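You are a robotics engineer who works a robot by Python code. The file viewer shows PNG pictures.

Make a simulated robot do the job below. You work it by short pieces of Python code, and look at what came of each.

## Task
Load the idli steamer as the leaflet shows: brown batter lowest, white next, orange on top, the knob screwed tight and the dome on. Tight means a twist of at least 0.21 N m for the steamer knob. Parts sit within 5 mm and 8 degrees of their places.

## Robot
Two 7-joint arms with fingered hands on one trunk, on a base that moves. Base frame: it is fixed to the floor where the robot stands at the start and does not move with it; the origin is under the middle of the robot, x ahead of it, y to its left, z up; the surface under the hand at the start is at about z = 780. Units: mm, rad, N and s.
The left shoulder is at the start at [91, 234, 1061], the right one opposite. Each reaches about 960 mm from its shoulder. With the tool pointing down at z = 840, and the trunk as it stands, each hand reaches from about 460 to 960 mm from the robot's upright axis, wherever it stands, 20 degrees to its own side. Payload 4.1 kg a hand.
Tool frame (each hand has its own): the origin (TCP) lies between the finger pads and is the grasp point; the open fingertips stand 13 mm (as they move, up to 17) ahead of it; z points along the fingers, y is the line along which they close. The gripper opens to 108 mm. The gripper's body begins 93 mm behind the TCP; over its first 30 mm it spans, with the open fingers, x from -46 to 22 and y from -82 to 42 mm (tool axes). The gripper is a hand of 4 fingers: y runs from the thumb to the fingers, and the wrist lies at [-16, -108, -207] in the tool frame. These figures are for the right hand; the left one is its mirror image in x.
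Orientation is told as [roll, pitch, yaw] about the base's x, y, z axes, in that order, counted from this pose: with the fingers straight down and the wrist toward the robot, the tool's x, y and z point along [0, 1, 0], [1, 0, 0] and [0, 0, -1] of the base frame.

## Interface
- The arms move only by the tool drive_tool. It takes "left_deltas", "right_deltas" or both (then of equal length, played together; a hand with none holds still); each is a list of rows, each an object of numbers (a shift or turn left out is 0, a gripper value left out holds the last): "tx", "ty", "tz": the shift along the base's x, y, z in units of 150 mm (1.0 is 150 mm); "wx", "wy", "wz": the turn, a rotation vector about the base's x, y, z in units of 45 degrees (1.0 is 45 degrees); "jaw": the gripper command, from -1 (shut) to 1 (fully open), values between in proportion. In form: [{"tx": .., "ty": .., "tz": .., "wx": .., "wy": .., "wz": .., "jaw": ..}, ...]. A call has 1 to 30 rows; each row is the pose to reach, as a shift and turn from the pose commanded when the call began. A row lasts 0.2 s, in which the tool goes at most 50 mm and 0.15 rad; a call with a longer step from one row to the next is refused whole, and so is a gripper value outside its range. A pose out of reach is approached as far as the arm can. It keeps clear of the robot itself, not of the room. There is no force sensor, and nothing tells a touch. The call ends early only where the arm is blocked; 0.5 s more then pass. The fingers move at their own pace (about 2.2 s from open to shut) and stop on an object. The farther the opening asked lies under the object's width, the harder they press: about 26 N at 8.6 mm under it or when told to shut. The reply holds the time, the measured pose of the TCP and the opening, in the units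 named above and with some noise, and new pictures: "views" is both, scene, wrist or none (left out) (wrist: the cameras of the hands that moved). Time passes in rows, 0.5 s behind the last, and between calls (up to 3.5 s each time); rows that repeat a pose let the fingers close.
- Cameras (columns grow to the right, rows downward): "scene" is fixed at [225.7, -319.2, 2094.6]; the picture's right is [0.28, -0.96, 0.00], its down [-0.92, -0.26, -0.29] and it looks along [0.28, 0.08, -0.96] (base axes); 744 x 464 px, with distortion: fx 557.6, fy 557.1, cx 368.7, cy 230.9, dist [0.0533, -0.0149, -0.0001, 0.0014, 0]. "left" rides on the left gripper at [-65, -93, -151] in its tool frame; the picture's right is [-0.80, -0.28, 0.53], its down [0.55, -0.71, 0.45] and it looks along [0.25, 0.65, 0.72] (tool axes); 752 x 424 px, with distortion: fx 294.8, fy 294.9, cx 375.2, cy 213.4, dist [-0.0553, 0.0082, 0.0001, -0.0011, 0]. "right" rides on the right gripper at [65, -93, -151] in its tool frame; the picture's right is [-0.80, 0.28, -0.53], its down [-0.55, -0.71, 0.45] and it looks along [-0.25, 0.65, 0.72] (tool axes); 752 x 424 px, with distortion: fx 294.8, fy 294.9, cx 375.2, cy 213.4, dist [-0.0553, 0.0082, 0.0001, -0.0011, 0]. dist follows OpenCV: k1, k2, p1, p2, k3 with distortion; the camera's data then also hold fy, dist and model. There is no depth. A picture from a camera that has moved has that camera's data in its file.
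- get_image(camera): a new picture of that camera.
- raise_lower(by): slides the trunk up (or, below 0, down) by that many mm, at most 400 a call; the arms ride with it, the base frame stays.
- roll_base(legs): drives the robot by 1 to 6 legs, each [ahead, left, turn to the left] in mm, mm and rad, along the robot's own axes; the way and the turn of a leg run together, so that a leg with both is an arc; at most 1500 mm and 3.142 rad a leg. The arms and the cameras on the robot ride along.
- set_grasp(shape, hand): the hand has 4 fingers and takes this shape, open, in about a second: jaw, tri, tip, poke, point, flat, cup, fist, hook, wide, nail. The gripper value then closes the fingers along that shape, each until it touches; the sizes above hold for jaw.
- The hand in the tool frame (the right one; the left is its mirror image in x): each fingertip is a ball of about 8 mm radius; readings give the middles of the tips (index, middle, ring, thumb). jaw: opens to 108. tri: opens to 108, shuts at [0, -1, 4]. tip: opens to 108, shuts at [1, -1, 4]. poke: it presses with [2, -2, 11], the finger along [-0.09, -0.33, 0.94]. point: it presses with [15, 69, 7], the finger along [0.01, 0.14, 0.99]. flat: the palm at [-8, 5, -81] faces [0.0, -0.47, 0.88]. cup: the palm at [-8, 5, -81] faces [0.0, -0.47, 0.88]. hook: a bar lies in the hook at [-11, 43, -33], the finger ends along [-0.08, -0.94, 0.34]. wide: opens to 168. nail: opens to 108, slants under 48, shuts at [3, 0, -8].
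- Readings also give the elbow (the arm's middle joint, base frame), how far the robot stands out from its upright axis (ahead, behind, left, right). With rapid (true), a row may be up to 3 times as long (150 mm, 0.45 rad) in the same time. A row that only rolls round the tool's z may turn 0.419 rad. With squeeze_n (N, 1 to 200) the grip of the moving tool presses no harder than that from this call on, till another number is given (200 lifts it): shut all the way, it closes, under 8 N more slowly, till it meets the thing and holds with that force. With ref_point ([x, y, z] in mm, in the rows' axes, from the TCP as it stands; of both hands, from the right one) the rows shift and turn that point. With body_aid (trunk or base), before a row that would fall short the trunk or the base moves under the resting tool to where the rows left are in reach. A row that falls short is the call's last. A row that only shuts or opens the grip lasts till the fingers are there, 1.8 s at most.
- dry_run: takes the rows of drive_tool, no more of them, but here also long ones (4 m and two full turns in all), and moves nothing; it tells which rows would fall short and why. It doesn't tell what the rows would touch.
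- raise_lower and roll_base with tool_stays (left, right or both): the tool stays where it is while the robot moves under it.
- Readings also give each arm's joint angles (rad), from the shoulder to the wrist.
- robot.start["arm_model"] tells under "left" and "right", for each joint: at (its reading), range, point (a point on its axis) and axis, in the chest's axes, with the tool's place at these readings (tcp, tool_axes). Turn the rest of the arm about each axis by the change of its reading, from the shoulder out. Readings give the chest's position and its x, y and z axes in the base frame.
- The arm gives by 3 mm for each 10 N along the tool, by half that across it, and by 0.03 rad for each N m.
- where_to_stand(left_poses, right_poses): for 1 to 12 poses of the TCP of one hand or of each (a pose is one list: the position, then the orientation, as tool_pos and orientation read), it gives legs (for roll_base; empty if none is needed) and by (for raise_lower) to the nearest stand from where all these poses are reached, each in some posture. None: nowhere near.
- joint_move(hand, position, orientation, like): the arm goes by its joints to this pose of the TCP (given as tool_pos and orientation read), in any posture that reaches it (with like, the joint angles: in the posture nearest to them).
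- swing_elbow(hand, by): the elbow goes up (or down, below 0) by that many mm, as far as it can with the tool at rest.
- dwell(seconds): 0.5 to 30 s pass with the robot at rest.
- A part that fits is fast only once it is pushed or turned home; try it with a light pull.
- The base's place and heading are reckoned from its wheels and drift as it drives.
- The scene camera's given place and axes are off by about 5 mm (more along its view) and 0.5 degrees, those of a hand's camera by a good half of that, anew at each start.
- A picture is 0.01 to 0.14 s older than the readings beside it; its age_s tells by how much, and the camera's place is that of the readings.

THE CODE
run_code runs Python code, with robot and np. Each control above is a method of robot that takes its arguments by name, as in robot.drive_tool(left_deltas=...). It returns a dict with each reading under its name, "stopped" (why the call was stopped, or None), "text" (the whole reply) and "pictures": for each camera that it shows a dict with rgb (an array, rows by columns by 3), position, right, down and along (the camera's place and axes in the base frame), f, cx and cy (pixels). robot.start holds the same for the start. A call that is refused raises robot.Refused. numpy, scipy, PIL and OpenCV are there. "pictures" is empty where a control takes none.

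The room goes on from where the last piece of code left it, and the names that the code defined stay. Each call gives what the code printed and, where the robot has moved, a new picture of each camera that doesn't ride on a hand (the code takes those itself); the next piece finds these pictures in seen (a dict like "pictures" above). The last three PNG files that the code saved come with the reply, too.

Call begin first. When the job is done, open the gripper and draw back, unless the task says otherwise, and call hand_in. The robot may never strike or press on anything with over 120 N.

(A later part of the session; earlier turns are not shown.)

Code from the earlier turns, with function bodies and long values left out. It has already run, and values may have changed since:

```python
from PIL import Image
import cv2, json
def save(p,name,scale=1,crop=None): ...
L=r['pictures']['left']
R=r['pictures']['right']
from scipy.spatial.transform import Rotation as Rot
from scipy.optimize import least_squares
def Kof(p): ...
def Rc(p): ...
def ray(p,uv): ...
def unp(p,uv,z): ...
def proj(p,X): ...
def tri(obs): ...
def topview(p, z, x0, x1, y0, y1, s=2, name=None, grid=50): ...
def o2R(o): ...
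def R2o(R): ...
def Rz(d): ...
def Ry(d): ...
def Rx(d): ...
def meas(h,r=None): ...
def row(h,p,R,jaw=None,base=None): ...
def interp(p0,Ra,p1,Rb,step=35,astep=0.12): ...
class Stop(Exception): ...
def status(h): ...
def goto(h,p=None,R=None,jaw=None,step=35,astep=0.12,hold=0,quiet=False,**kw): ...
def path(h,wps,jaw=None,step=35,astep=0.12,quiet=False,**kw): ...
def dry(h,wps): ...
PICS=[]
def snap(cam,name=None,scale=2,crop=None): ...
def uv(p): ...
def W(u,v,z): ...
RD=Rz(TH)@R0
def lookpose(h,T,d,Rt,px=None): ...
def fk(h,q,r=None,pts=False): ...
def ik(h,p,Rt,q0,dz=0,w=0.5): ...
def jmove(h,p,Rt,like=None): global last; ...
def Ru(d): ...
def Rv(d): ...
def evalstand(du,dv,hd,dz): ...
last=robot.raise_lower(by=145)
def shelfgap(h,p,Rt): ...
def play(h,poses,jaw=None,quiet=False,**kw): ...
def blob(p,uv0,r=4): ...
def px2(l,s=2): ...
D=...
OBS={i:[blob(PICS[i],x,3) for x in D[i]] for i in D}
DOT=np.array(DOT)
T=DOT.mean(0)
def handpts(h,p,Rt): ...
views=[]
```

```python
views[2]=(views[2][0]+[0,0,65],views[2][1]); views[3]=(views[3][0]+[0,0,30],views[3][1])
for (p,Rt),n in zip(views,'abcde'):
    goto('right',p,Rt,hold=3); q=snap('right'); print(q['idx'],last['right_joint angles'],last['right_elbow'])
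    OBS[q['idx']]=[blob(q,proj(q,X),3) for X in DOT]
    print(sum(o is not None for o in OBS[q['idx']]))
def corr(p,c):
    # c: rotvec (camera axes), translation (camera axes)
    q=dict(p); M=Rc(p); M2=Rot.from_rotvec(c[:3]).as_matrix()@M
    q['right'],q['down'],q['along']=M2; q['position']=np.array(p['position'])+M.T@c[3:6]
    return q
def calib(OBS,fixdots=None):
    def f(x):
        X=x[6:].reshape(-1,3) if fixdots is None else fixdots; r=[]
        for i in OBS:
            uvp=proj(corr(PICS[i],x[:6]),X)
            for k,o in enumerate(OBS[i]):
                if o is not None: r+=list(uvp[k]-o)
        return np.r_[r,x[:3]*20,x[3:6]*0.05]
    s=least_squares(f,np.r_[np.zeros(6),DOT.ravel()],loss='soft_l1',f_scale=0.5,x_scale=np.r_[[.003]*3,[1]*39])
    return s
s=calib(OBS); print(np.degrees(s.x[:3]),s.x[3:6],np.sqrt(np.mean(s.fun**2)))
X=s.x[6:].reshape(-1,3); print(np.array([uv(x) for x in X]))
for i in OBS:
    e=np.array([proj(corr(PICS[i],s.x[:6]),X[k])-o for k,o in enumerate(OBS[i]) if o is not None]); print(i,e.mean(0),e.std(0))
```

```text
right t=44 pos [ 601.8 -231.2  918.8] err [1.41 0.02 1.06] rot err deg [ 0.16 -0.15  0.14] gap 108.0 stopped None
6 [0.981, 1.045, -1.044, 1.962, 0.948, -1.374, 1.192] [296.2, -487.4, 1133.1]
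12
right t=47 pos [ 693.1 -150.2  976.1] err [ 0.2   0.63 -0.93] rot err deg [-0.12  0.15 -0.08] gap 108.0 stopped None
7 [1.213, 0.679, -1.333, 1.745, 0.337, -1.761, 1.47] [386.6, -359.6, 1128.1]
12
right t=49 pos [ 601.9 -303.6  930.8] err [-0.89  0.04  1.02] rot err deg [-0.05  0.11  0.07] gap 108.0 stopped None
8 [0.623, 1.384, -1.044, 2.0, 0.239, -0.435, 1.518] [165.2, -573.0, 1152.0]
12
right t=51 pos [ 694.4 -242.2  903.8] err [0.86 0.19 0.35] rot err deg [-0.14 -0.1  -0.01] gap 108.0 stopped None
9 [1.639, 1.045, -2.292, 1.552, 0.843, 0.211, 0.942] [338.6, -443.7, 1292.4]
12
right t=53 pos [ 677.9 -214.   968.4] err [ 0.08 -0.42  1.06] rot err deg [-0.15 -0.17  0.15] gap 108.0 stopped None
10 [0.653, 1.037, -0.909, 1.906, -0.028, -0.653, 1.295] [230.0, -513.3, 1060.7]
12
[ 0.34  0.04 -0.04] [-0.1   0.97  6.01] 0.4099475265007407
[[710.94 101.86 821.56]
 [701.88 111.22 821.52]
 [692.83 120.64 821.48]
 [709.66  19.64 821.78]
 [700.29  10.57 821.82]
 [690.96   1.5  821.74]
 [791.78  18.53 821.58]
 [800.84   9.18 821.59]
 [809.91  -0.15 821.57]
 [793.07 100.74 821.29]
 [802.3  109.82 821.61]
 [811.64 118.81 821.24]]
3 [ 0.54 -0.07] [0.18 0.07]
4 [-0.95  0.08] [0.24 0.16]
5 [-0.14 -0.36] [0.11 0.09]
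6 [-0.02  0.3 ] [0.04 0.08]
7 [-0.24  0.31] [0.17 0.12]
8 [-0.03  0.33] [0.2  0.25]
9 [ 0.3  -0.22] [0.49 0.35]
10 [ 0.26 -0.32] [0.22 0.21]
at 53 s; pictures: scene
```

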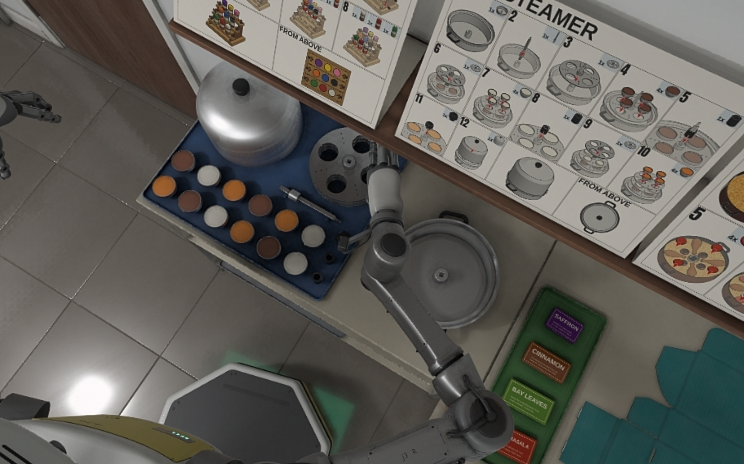

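```python
CAL={'right':s.x[:6].copy(),'left':np.zeros(6)}; DOT=X.copy(); OBSR=OBS
def C(i):
    p=PICS[i] if isinstance(i,(int,np.integer)) else i
    return corr(p,CAL[p['cam']]) if p.get('cam') in CAL else p
T=W(638,-255,820)
views=[]
for yaw,pit,rol,d,px in((-25,0,-10,230,(250,250)),(15,0,0,240,(220,230)),(60,0,0,240,(220,230))):
    Rt=Rz(yaw)@Rv(pit)@Ru(rol)@RD
    p=lookpose('right',T,d,Rt,px); hp=handpts('right',p,Rt); print(uv(p),shelfgap('right',p,Rt),hp[:,2].min(),hp[:,0].max(),hp[:,1].max()); views.append((p,Rt))
print(dry('right',[(W(620,-200,970),RD)]+views))
T=DOT.mean(0); lviews=[]
for yaw,pit,rol,d,px in((20,0,0,330,(530,200)),(0,-20,0,350,(450,200)),(-20,-15,0,390,(500,130)),(30,-20,20,300,(560,280)),(-35,-25,10,360,(420,180)),(10,-35,0,360,(530,300))):
    Rt=Rz(yaw)@Rv(pit)@Ru(rol)@RD
    p=lookpose('left',T,d,Rt,px); hp=handpts('left',p,Rt)
    dd=min(max(np.hypot(a[0]-738,a[1]-335)-125,a[2]-975) for a in hp)
    print(uv(p),shelfgap('left',p,Rt),hp[:,2].min(),hp[:,0].max(),'dome',dd); lviews.append((p,Rt))
print(dry('left',[(W(480,300,1050),RD)]+lviews))
```

```text
[ 613.55 -307.42  890.72] 113.26613264312039 885.222161621595 672.2824937902787 -186.33686382008867
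[ 657.64 -347.54  886.37] 88.05268213129668 882.372816598403 724.7749514028786 -308.82425121738936
[ 717.32 -306.55  886.37] 28.668337471434867 882.372816598403 772.5718620848953 -249.21957434046257
every row is in reach
right fingertips at the last pose, as now bent (base frame): [[656.0, -424.0, 882.0], [670.0, -437.0, 882.0], [683.0, -449.0, 886.0], [582.0, -523.0, 884.0]]
[650.57 153.22 956.25] 70.99052574215284 952.2472110242206 710.9670079011244 dome 14.74523891740597
[599.32 117.67 906.67] 185.77806781934396 883.9265849376707 658.0106310107298 dome 80.70352729511183
[623.9  266.03 908.64] 159.06913260202782 890.9198441210937 689.7571875735302 dome -45.534161807203105
[693.53  77.57 978.87] 53.624207437812515 958.4900969217923 748.7417433230648 dome 82.3926289277243
[610.59 184.43 866.92] 221.01934286861342 840.4576813370153 670.7480660213641 dome 47.66678268721381
[629.96 107.4  985.1 ] 117.41311006071757 948.4745668069853 682.9879609734894 dome 76.28567261297451
every row is in reach
left fingertips at the last pose, as now bent (base frame): [[686.0, -63.0, 1019.0], [688.0, -45.0, 1019.0], [687.0, -26.0, 1022.0], [587.0, -40.0, 950.0]]
at 53 s; pictures: scene
```

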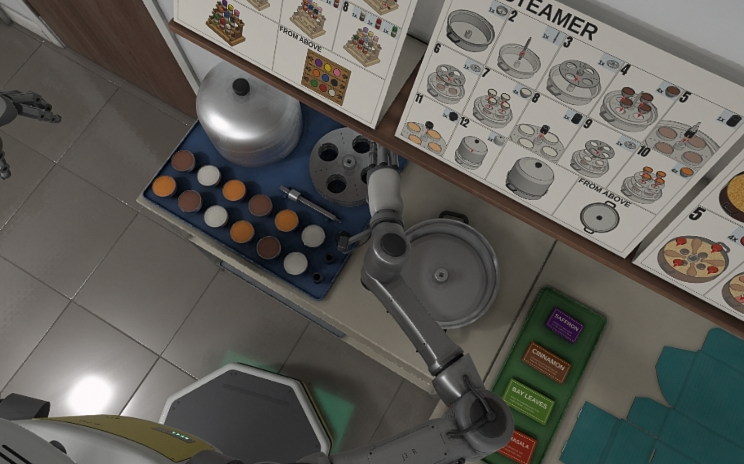

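```python
R['cam']='right'; L['cam']='left'
def circfit(obs,x0):
    def f(x):
        r=[]
        for p,pts in obs:
            Pp=unp(p,np.array(pts),x[2]); r+=list(np.hypot(Pp[:,0]-x[0],Pp[:,1]-x[1])-x[3])
        return r
    s=least_squares(f,x0); return s.x,np.abs(s.fun).max()
print(circfit([(C(0),px2([(320,184),(686,470),(300,786),(0,290),(560,251),(600,670),(0,680)])),(C(R),px2([(650,442),(484,610),(665,828),(530,762),(530,492),(760,486)])),(C(1),px2([(300,190),(686,490),(290,824),(0,290),(0,748)]))],[555,-405,850,130]))
```

```text
(array([ 535.27, -412.25,  843.72,  128.87]), np.float64(5.934849731370662))
at 53 s; pictures: none, as the robot has not moved
```

```python
goto('right',W(620,-220,970),RD,quiet=True)
for (p,Rt),n in zip(views,'abc'):
    goto('right',p+W(-15,-8,10),Rt,hold=3); q=snap('right',n+'.png',2); print(q['idx'],last['right_joint angles'],last['right_elbow'])
```

```text
right t=56 pos [ 501.4 -455.1  899.9] err [-0.69 -1.61 -0.82] rot err deg [ 0.27 -0.08 -0.01] gap 108.0 stopped None
11 [0.7, 1.436, -1.054, 2.168, 0.667, -1.491, 1.674] [164.2, -575.9, 1176.1]
right t=59 pos [ 534.1 -503.1  895.8] err [-0.81  0.15 -0.57] rot err deg [ 0.06  0.23 -0.3 ] gap 108.0 stopped None
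12 [0.618, 1.63, -1.058, 1.946, 0.944, -0.586, 0.883] [113.8, -594.2, 1227.9]
right t=61 pos [ 603.5 -478.7  896.5] err [ 0.63 -0.43  0.13] rot err deg [-0.16 -0.   -0.04] gap 108.0 stopped None
13 [0.86, 1.375, -0.983, 1.464, 1.963, -0.86, -0.716] [201.7, -563.6, 1190.3]
at 61 s; pictures: scene, a.png, b.png, c.png
```

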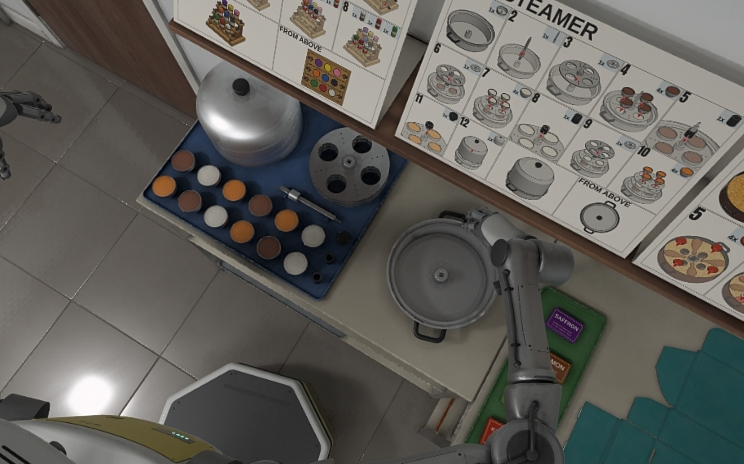

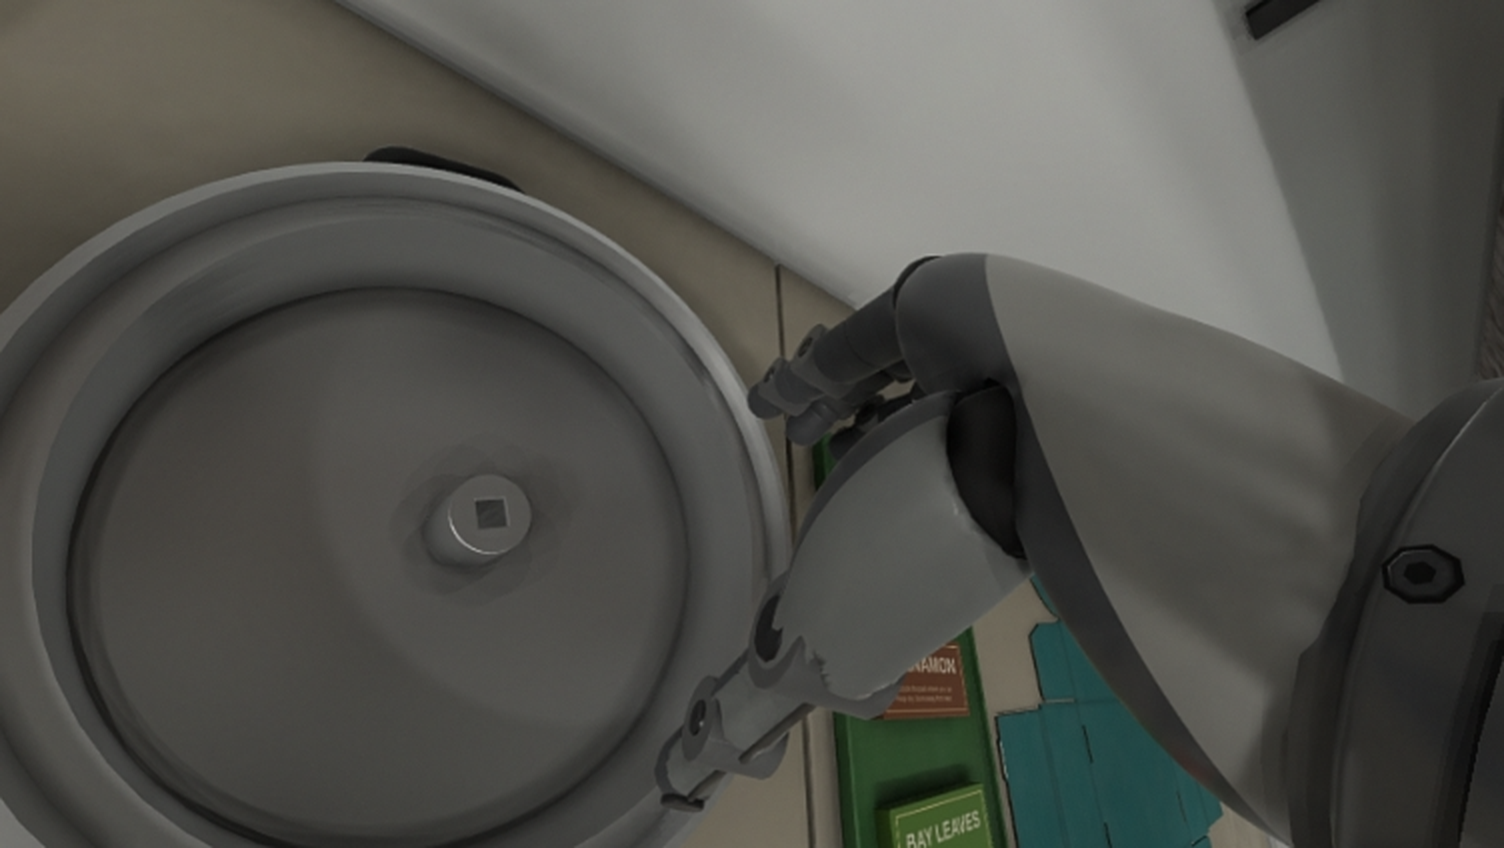

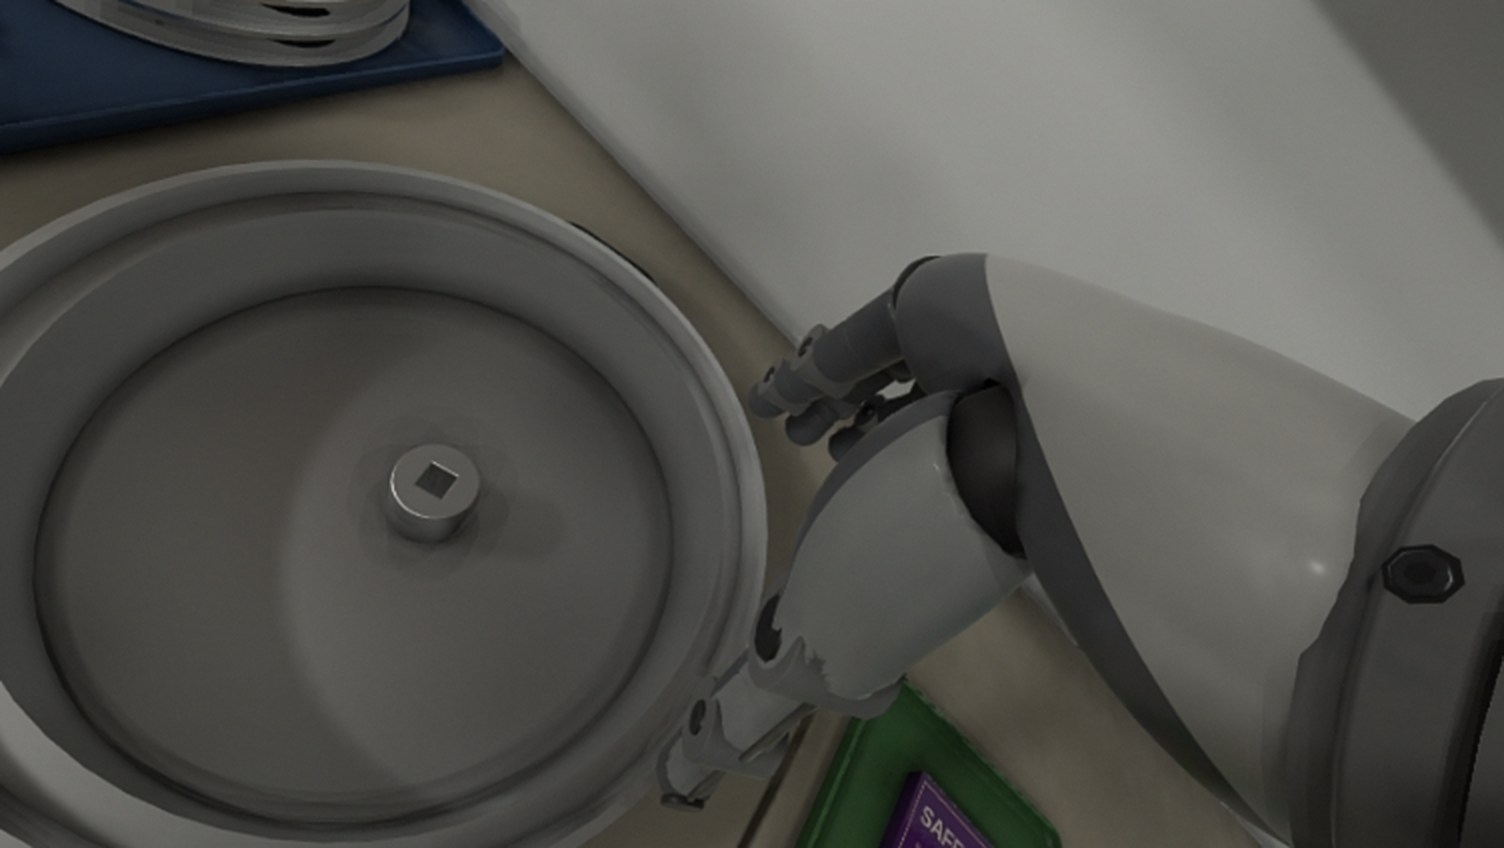

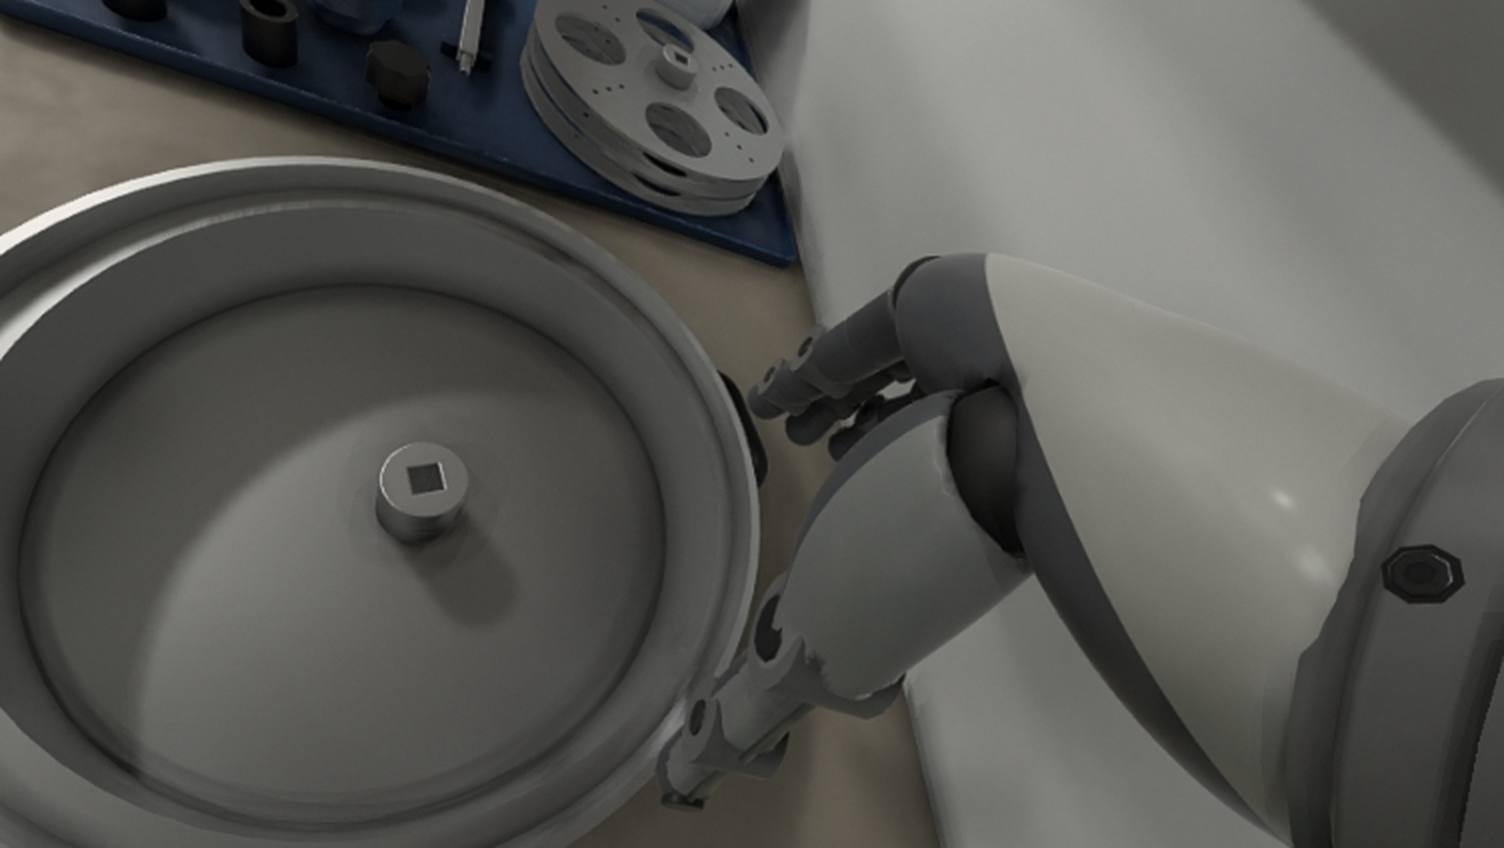

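```python
goto('right',W(600,-400,950),Rz(20)@RD,hold=1)
def zoom(items,name,half=30,s=8,gain=1.5,marks=None,cols=3,gamma=1.0):
    tiles=[]
    for j,(p,c) in enumerate(items):
        p=PICS[p] if isinstance(p,(int,np.integer)) else p
        cx,cy=int(round(c[0])),int(round(c[1])); x0,y0=cx-half,cy-half
        M=np.array([[s,0,-(x0)*s+ (s-1)/2],[0,s,-(y0)*s+(s-1)/2]],float)
        im=cv2.warpAffine(p['rgb'],M,(2*half*s,2*half*s),flags=cv2.INTER_CUBIC)
        im=(255*np.clip(im/255.*gain,0,1)**gamma).astype('u1')
        st=10 if half<=60 else 20
        for k in range(-(-x0//st)*st,x0+2*half,st):
            X=int((k-x0)*s+(s-1)/2); cv2.line(im,(X,0),(X,8),(255,255,0),1); cv2.putText(im,str(k),(X-12,20),0,0.4,(255,255,0),1)
        for k in range(-(-y0//st)*st,y0+2*half,st):
            Y=int((k-y0)*s+(s-1)/2); cv2.line(im,(0,Y),(8,Y),(255,255,0),1); cv2.putText(im,str(k),(10,Y+4),0,0.4,(255,255,0),1)
        if marks:
            for m in np.array(marks[j]).reshape(-1,2):
                cv2.circle(im,(int(round((m[0]-x0)*s+(s-1)/2)),int(round((m[1]-y0)*s+(s-1)/2))),2,(255,0,0),-1)
        tiles.append(im); ZO[j]=(x0,y0,s,(j%cols)*2*half*s,(j//cols)*2*half*s)
    while len(tiles)%cols and len(tiles)>cols: tiles.append(np.zeros_like(tiles[0]))
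    im=np.vstack([np.hstack(tiles[i:i+cols]) for i in range(0,len(tiles),cols)])
    Image.fromarray(im).save(name)
ZO={}
def zp(j,pts):
    x0,y0,s,ox,oy=ZO[j]; a=np.array(pts,float)
    return (a-[ox,oy]-(s-1)/2)/s+[x0,y0]
zoom([(11,(245,258)),(12,(217,243)),(13,(212,242))],'a.png',30,8,1.8)
```

```text
right t=63 pos [ 481.3 -535.8  949. ] err [-1.31  0.01 -1.  ] rot err deg [-0.16 -0.13  0.03] gap 108.0 stopped None
at 63 s; pictures: scene, a.png
```

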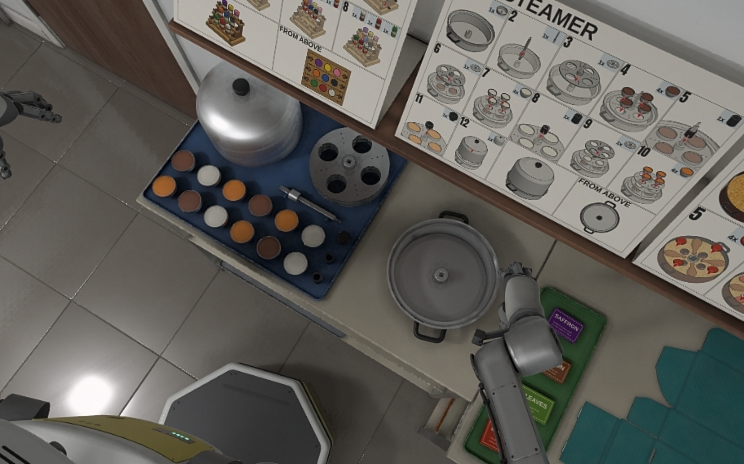

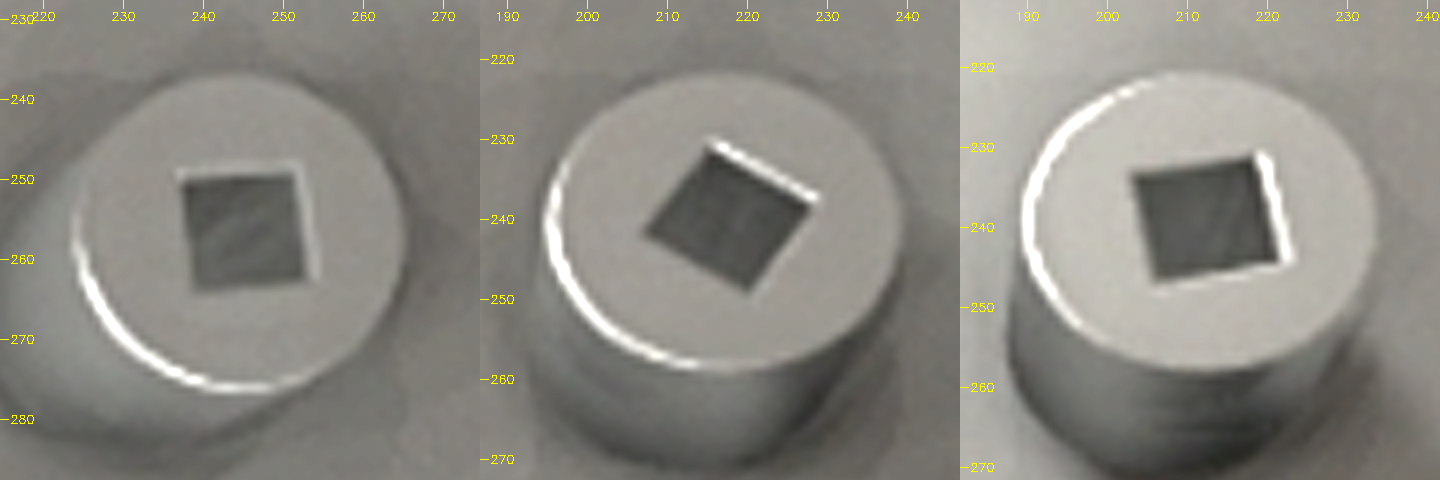

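```python
a=zp(0,[(181,181),(294,173),(306,281),(193,293)]); b=zp(1,[(710,149),(814,205),(748,293),(643,233)]); c=zp(2,[(1254,156),(1279,261),(1155,283),(1132,175)])
SQ=[]
for k in range(4):
    X,e=tri([(C(11),a[k]),(C(12),b[k]),(C(13),c[k])]); SQ.append(X); print(uv(X),e)
SQ=np.array(SQ); SOCK=SQ.mean(0); print(SOCK,uv(SOCK))
for k in range(4):
    d=SQ[(k+1)%4]-SQ[k]; print(np.linalg.norm(d),(np.degrees(np.arctan2(d[1],d[0]))+45)%90-45)
print(circfit([(C(11),px2([(360,162),(560,213),(700,328),(790,560),(160,204),(0,315)])),(C(12),px2([(310,159),(560,220),(720,365),(767,530),(0,245),(700,728)])),(C(13),px2([(310,156),(0,234),(560,218),(720,375),(760,530)]))],[555,-405,850,130]))
lv=[lviews[i] for i in (1,3,4,5)]
lv[2]=(lv[2][0]+W(-10,-15,35),lv[2][1])
Rt=Rz(25)@RD; lv.insert(0,(lookpose('left',DOT.mean(0),320,Rt,(480,170)),Rt))
Rt=Rz(-40)@Rv(-10)@RD; lv.append((W(640,130,930),Rt))
for p,Rt in lv:
    hp=handpts('left',p,Rt); print(uv(p),hp[:,2].min(),min(max(np.hypot(a[0]-738,a[1]-335)-125,a[2]-975) for a in hp))
print(dry('left',[(W(480,250,1020),RD)]+lv))
```

```text
[ 623.92 -259.64  814.21] [[-0.1, 0.5], [0.4, 0.5], [0.6, -0.6]]
[ 626.9  -269.86  813.87] [[-0.1, 0.3], [0.3, 0.8], [0.7, -0.8]]
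[ 616.82 -272.57  813.39] [[-0.0, 0.4], [0.2, 0.8], [0.9, -0.8]]
[ 613.94 -262.37  813.97] [[-0.0, 0.4], [0.2, 0.7], [0.8, -0.7]]
[ 535.44 -411.1   813.86] [ 620.39 -266.11  813.86]
10.64567827506124 1.9893331985440454
10.449704953950196 0.7562734768906125
10.609639671066446 1.4911170671179832
10.348394535896134 1.0048689097824166
(array([ 535.38, -410.28,  840.86,  130.08]), np.float64(2.5828245939019467))
[616.66 107.06 922.36] 918.3606293205371 67.43341128636763
[599.32 117.67 906.67] 883.9265849376707 80.70352729511183
[693.53  77.57 978.87] 958.4900969217923 82.3926289277243
[600.59 169.43 901.92] 875.4576813370153 65.4069310061906
[629.96 107.4  985.1 ] 948.4745668069853 76.28567261297451
[640. 130. 930.] 917.4378456562928 88.05379917771711
every row is in reach
left fingertips at the last pose, as now bent (base frame): [[678.0, -86.0, 938.0], [694.0, -75.0, 939.0], [708.0, -64.0, 943.0], [621.0, 21.0, 919.0]]
at 63 s; pictures: scene
```

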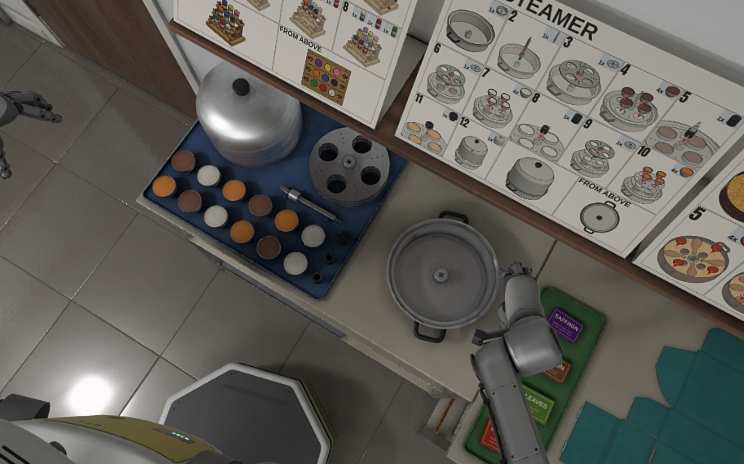

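```python
path('left',[(W(480,450,1100),RD),(W(520,250,1020),RD)]); print(last['left_joint angles'],last['left_elbow'])
OBSL={}
for (p,Rt) in lv:
    goto('left',p,Rt,hold=3); q=snap('left'); print(q['idx'],last['left_joint angles'],last['left_elbow'])
    OBSL[q['idx']]=None
ids=list(OBSL)
zoom([(i,proj(PICS[i],DOT.mean(0))) for i in ids],'a.png',120,2,1.0,marks=[proj(PICS[i],DOT) for i in ids])
```

```text
left t=66 pos [ 565.   115.1 1020.4] err [-0.64  1.29  0.4 ] rot err deg [ 0.    0.   -0.02] gap 107.8 stopped None
[1.049, 0.813, -0.902, 2.19, 0.812, -1.583, 1.147] [346.1, 461.3, 1112.2]
left t=69 pos [622.1 -48.4 925.2] err [-1.89  0.17  2.84] rot err deg [ 0.02  0.18 -0.33] gap 107.8 stopped None
14 [1.161, 0.288, -1.145, 1.628, 0.527, -1.71, 1.564] [394.3, 264.8, 1067.2]
left t=71 pos [607.6 -33.  909.3] err [-2.22  1.01  2.63] rot err deg [-0.06 -0.22 -0.14] gap 107.8 stopped None
15 [1.035, 0.508, -1.33, 1.881, 0.106, -1.316, 1.461] [367.6, 357.7, 1043.2]
left t=73 pos [689.6 -95.  981.9] err [-1.6   1.13  3.03] rot err deg [ 0.04  0.25 -0.19] gap 107.8 stopped None
16 [1.436, -0.038, -1.346, 1.018, 0.4, -1.792, 1.482] [390.1, 117.8, 1127.6]
left t=76 pos [621.4  17.  903.4] err [-2.43  1.16  1.48] rot err deg [-0.06 -0.08  0.09] gap 107.8 stopped None
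17 [1.049, 0.791, -1.431, 1.861, 0.037, -0.609, 1.19] [347.9, 454.6, 1091.9]
left t=79 pos [634.9 -50.8 986.2] err [-2.06  0.73  1.1 ] rot err deg [ 0.32 -0.15 -0.11] gap 107.8 stopped None
18 [1.051, 0.384, -1.271, 1.813, -0.159, -1.508, 1.51] [377.0, 308.8, 1037.1]
left t=81 pos [649.2 -31.4 931.2] err [-3.08  0.71  1.2 ] rot err deg [ 0.2  -0.13  0.08] gap 107.8 stopped None
19 [1.358, 0.682, -1.494, 1.693, 0.967, -0.565, 0.66] [400.0, 383.0, 1178.8]
at 81 s; pictures: scene, a.png
```

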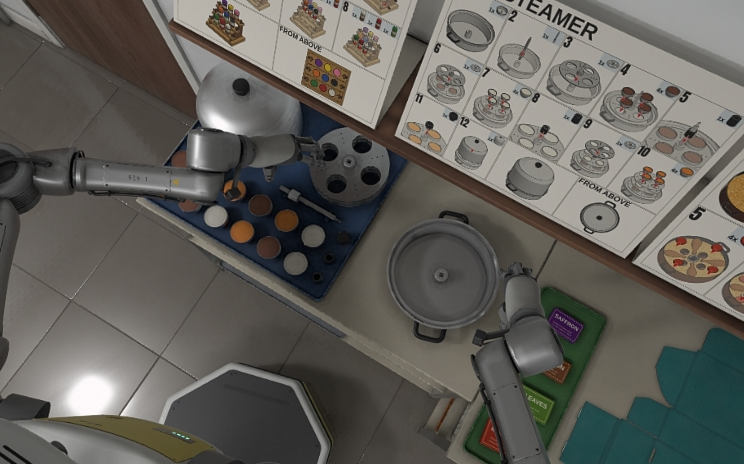

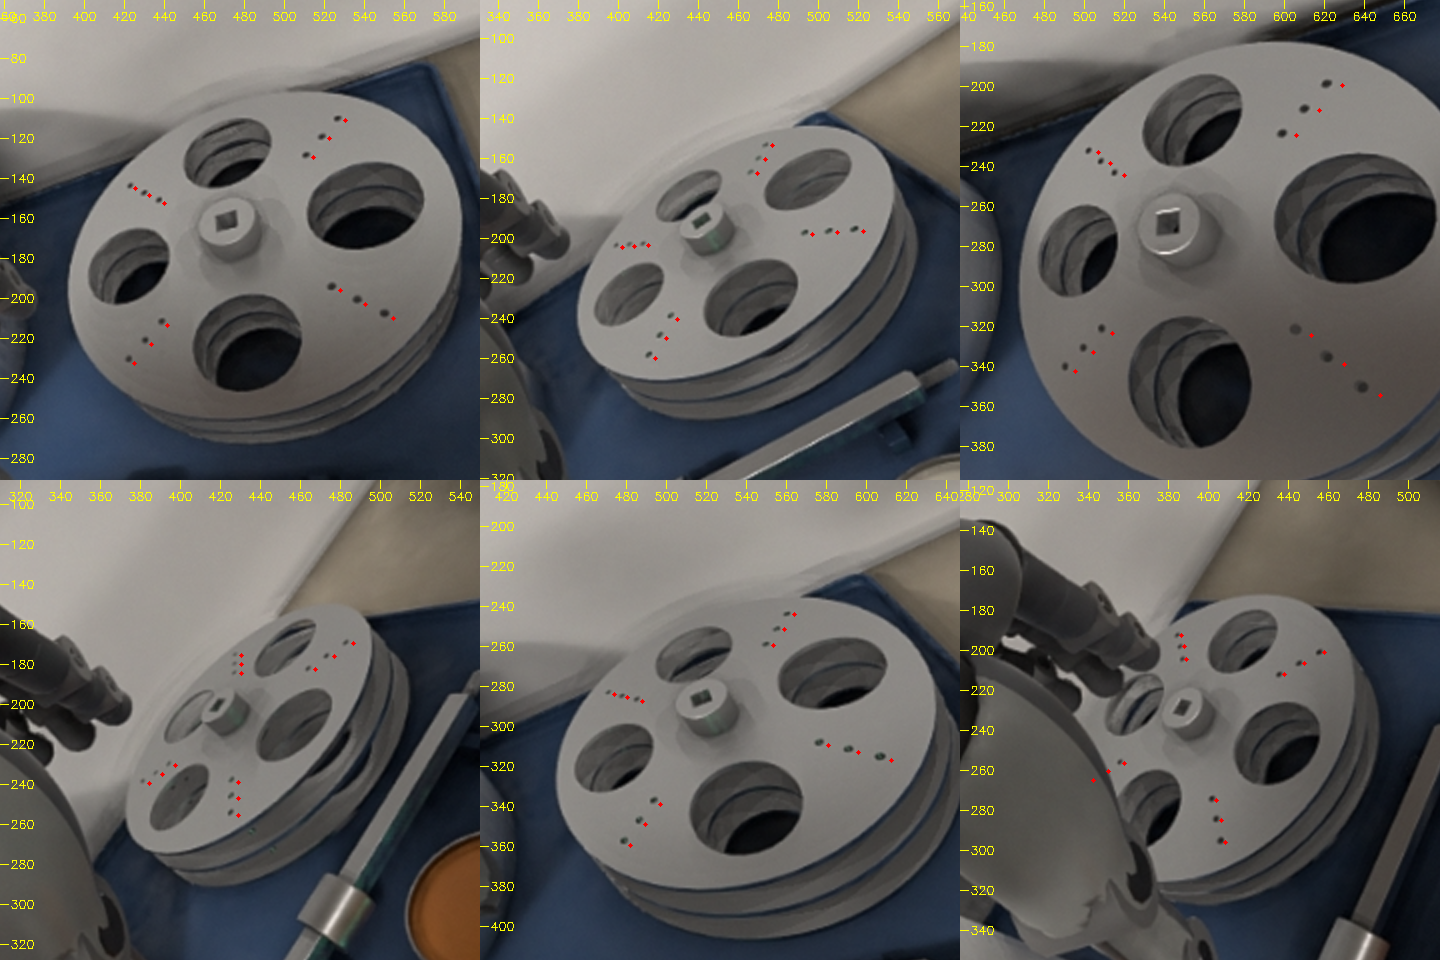

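```python
off={14:(-3.5,-1.5),15:(-3.5,-1),16:(-7,-2),17:(-3.3,-1),18:(-4,-1.5),19:(-2,-0.5)}
for i in ids: OBSL[i]=[blob(PICS[i],proj(PICS[i],X)+off[i],3) for X in DOT]
OBSL[19][10]=OBSL[19][11]=None
s=calib(OBSL,DOT); CAL['left']=s.x[:6].copy()
for i in ids:
    OBSL[i]=[blob(PICS[i],proj(C(i),X),3 if i!=16 else 4) for X in DOT]
    OBSL[i]=[o if o is not None and np.linalg.norm(o-proj(C(i),X))<2 else None for o,X in zip(OBSL[i],DOT)]
for fd in (None,DOT):
    s=calib(OBSL,fd); print(np.degrees(s.x[:3]),s.x[3:6],np.sqrt(np.mean(s.fun**2)))
    X=s.x[6:].reshape(-1,3); print((X-DOT).mean(0))
    for i in OBSL:
        e=np.array([proj(corr(PICS[i],s.x[:6]),X[k])-o for k,o in enumerate(OBSL[i]) if o is not None]); print(i,len(e),e.mean(0),e.std(0))
CAL['left']=s.x[:6].copy()
topview(C(5),800,560,720,-180,80,5,'a.png',20)
topview(C(4),800,560,720,-180,80,5,'b.png',20)
save(PICS[19],'c.png',2)
```

```text
[-0.79 -0.03  0.33] [-0.31  5.02 -0.33] 0.3388001767448974
[-0.26  2.41  5.05]
14 12 [-0.1   0.09] [0.12 0.07]
15 12 [-0.15 -0.26] [0.12 0.1 ]
16 12 [0.41 0.25] [0.38 0.24]
17 12 [0.39 0.24] [0.22 0.16]
18 12 [-0.29 -0.33] [0.09 0.23]
19 11 [-0.1 -0. ] [0.5 0.2]
[-0.11 -0.25  0.17] [ 1.77  2.15 -2.14] 0.6110631787367831
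[ 0.19  0.91 -1.12]
14 12 [-0.93  2.03] [14.34  8.84]
15 12 [0.17 1.87] [15.03  5.47]
16 12 [2.17 1.4 ] [21.18 12.84]
17 12 [1.04 1.47] [13.65  3.41]
18 12 [-0.12  1.64] [17.55  9.06]
19 11 [0.02 1.15] [13.28  4.05]
at 81 s; pictures: a.png, b.png, c.png
```

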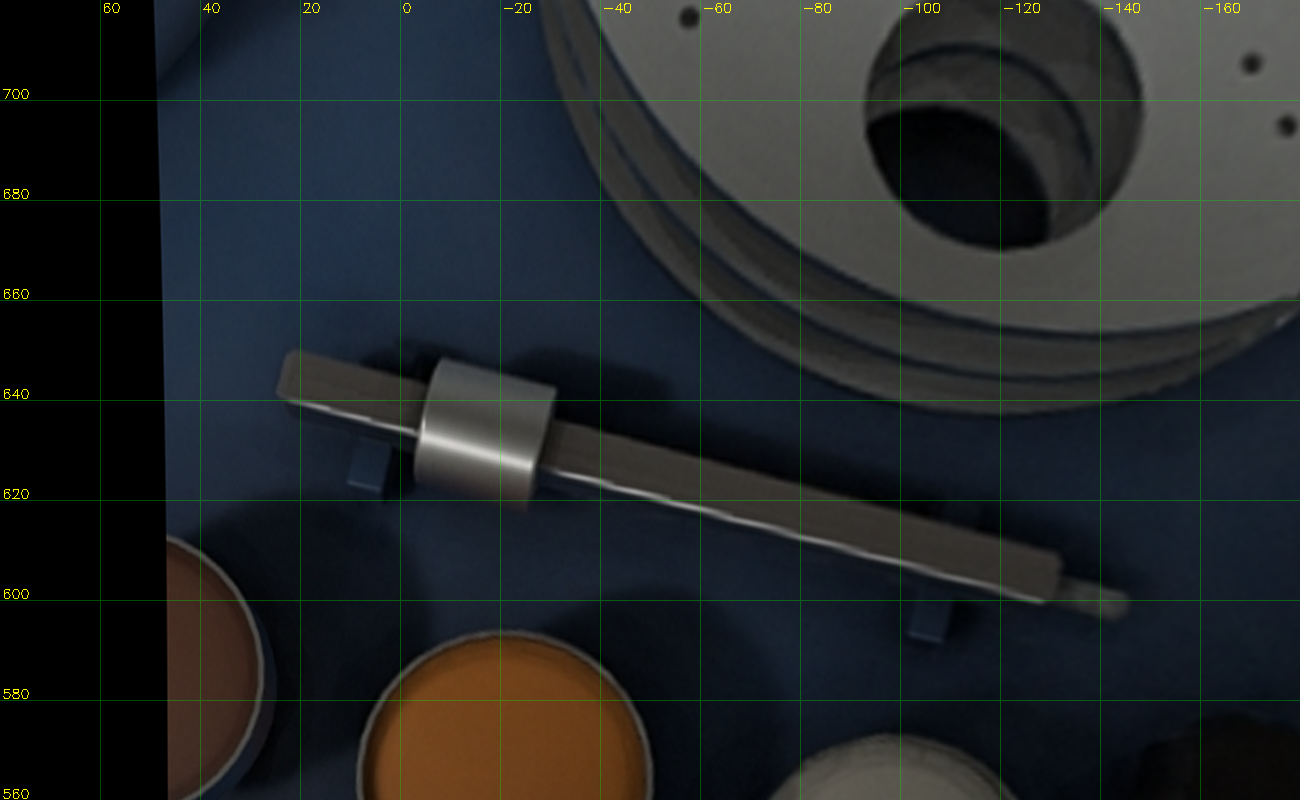

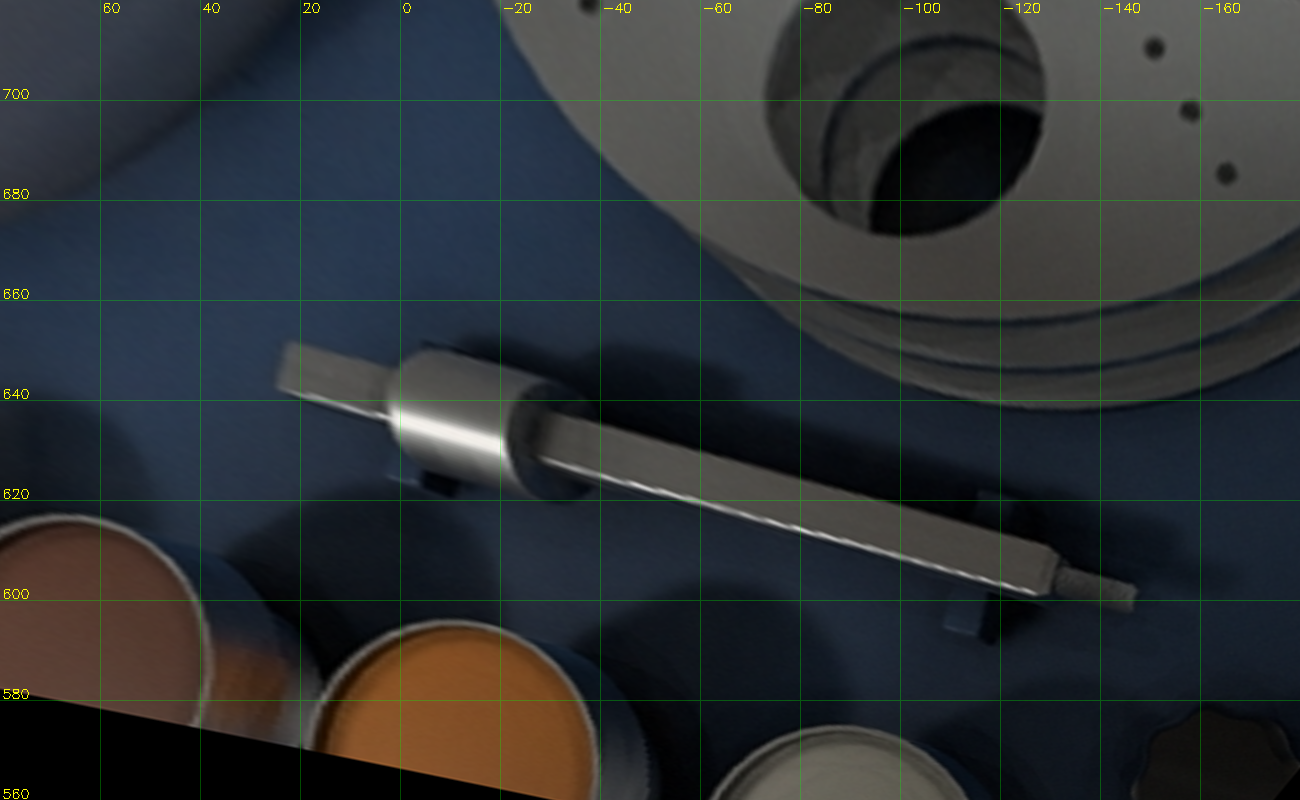

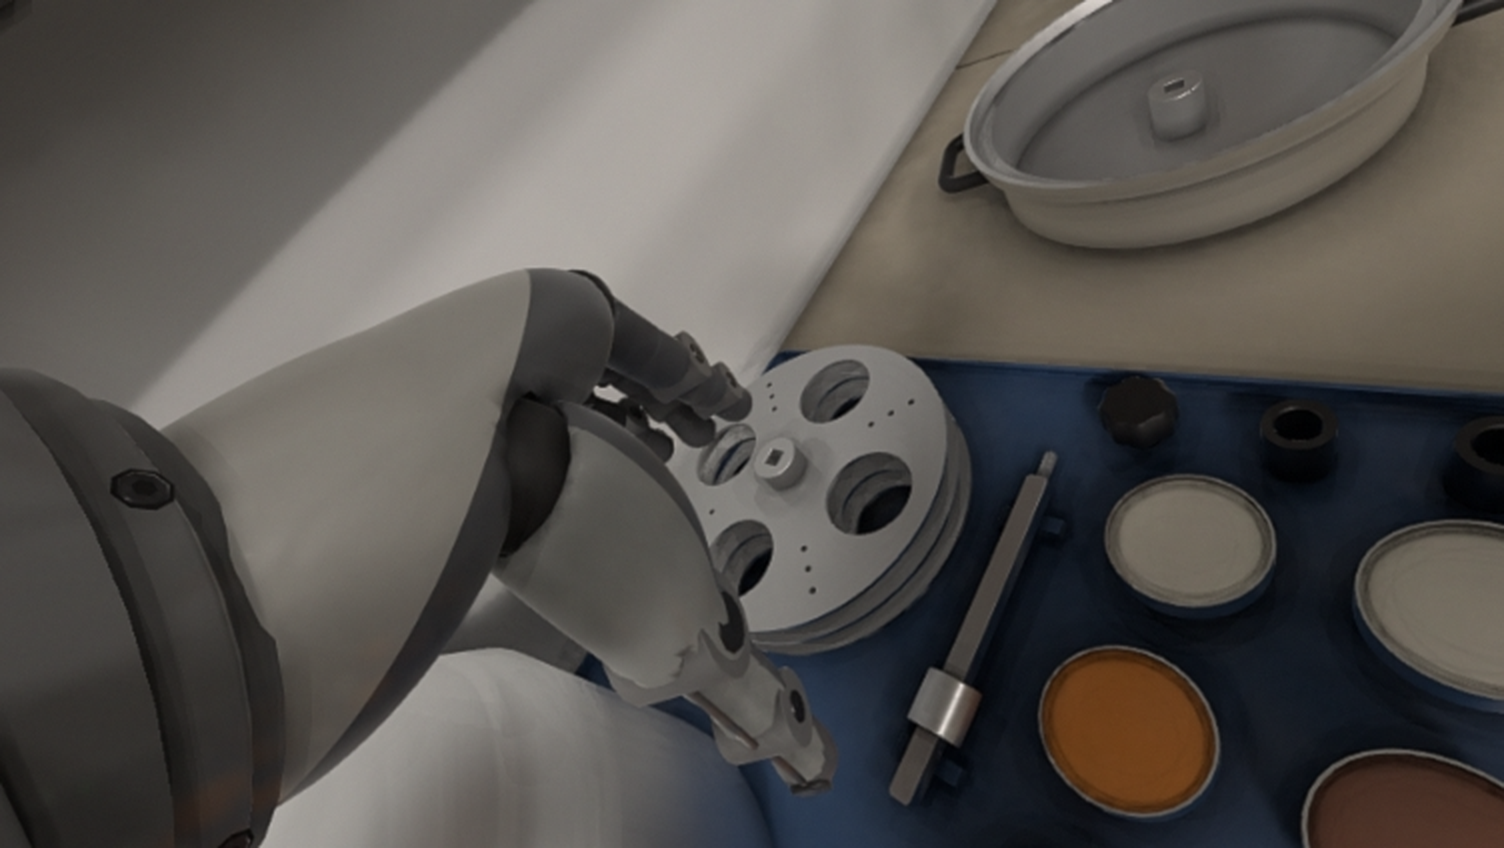

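```python
def jcal(extra=None,prior=(0.3,2.5)):
    def f(x):
        X=x[12:].reshape(-1,3); r=[]
        for O,c in ((OBSR,x[:6]),(OBSL,x[6:12])):
            for i in O:
                uvp=proj(corr(PICS[i],c),X)
                for k,o in enumerate(O[i]):
                    if o is not None: r+=list((uvp[k]-o)/1.2)
            r+=list(np.degrees(c[:3])/prior[0])+list(c[3:6]/prior[1]*np.array([1,1,0.6]))
        if extra: r+=list(extra(x))
        return np.array(r)
    s=least_squares(f,np.r_[np.zeros(12),DOT.ravel()],x_scale=np.r_[[.003]*3,[1]*3,[.003]*3,[1]*39])
    X=s.x[12:].reshape(-1,3)
    for O,c in ((OBSR,s.x[:6]),(OBSL,s.x[6:12])):
        print(np.degrees(c[:3]),c[3:])
        print([ (i,np.array([proj(corr(PICS[i],c),X[k])-o for k,o in enumerate(O[i]) if o is not None]).mean(0).round(1).tolist()) for i in O])
    print(uv(X.mean(0)))
    return s
s=jcal(); CAL['right']=s.x[:6].copy(); CAL['left']=s.x[6:12].copy()
def tipsw(p,tips):
    t,Rt=p['tool']; return np.array(tips)@Rt.T+t
def ballmarks(p,X,r=8):
    out=[]
    for x in X:
        d=x-p['position']; d/=np.linalg.norm(d); a=np.cross(d,[0.3,0.5,0.8]); a/=np.linalg.norm(a); b=np.cross(d,a)
        out+=[x+r*(a*np.cos(t)+b*np.sin(t)) for t in np.linspace(0,6.28,16,endpoint=False)]
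    return proj(p,np.array(out))
TR=last['right_fingertips']; TL=last['left_fingertips']
mr=ballmarks(C(12),tipsw(PICS[12],TR)); ml=ballmarks(C(18),tipsw(PICS[18],TL))
zoom([(12,(402,205)),(12,(345,385)),(18,(350,205)),(18,(405,380))],'a.png',36,8,1.5,marks=[mr,mr,ml,ml],cols=2)
```

```text
[0.06 0.03 0.01] [0.03 1.01 6.04]
[(3, [0.3, -0.2]), (4, [-0.6, 0.0]), (5, [-0.3, -0.3]), (6, [-0.1, 0.4]), (7, [-0.2, 0.5]), (8, [-0.2, 0.3]), (9, [0.8, -0.2]), (10, [0.2, -0.5])]
[-0.06 -0.04  0.13] [ 1.9   1.12 -2.15]
[(14, [-0.3, 0.7]), (15, [-0.0, 0.1]), (16, [0.7, 0.1]), (17, [0.5, 0.1]), (18, [-0.6, -0.5]), (19, [-0.4, -0.5])]
[751.43  60.76 823.11]
at 81 s; pictures: a.png
```

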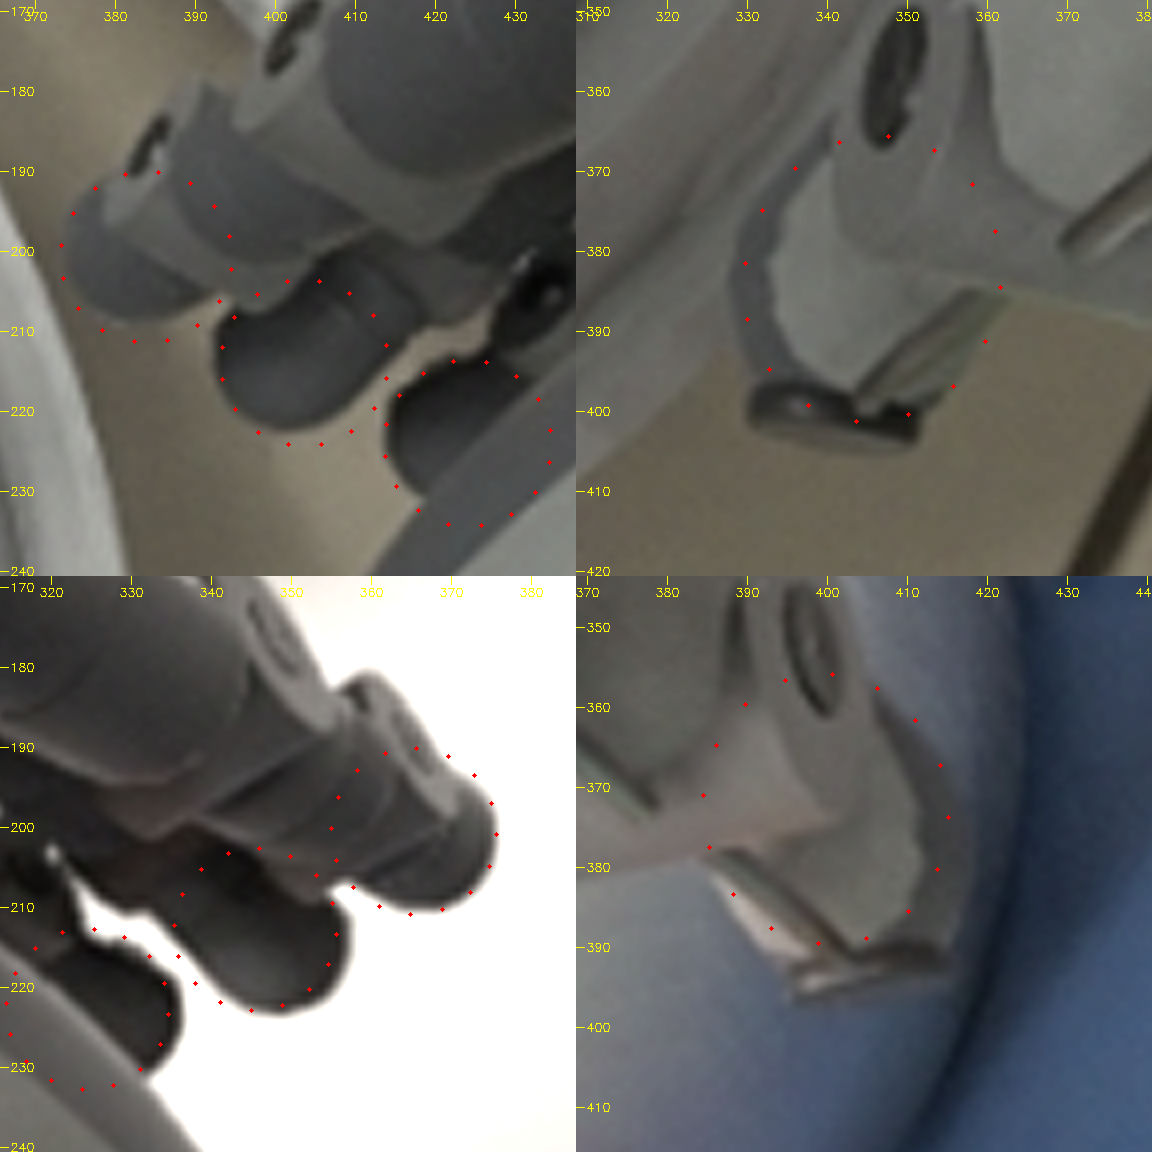

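```python
tR=tipsw(PICS[12],TR)[:2].mean(0); oR=proj(C(12),tR)+[-0.3,-2]
tL=tipsw(PICS[18],TL)[:2].mean(0); oL=proj(C(18),tL)+[1.0,0]
s=jcal(lambda x: np.r_[(proj(corr(PICS[12],x[:6]),tR)-oR)/0.8,(proj(corr(PICS[18],x[6:12]),tL)-oL)/0.8])
CAL['right']=s.x[:6].copy(); CAL['left']=s.x[6:12].copy(); DOT=s.x[12:].reshape(-1,3).copy()
SQ=np.array([tri([(C(11),a[k]),(C(12),b[k]),(C(13),c[k])])[0] for k in range(4)]); SOCK=SQ.mean(0); print('sock',SOCK)
hubg=DOT.mean(0)+[0,0,13]
zoom([(i,proj(C(i),hubg)) for i in (3,4,5,14,16,18)],'a.png',30,8,1.5)
foot=np.array([645,23,797.]); tip=np.array([601,-146,797.])
zoom([(i,proj(C(i),X)) for X in (foot,tip) for i in (4,5,19)],'b.png',30,8,2.0)
```

```text
[ 0.01  0.03 -0.08] [0.08 1.71 6.02]
[(3, [0.4, -0.3]), (4, [-0.6, -0.1]), (5, [-0.3, -0.4]), (6, [-0.1, 0.4]), (7, [-0.1, 0.4]), (8, [-0.2, 0.4]), (9, [0.7, -0.2]), (10, [0.3, -0.5])]
[-0.06 -0.13  0.13] [ 1.45  1.14 -2.41]
[(14, [-0.3, 0.8]), (15, [0.1, 0.1]), (16, [0.7, 0.1]), (17, [0.6, 0.1]), (18, [-0.6, -0.6]), (19, [-0.3, -0.6])]
[751.43  60.61 822.9 ]
sock [ 535.66 -411.02  815.06]
at 81 s; pictures: a.png, b.png
```

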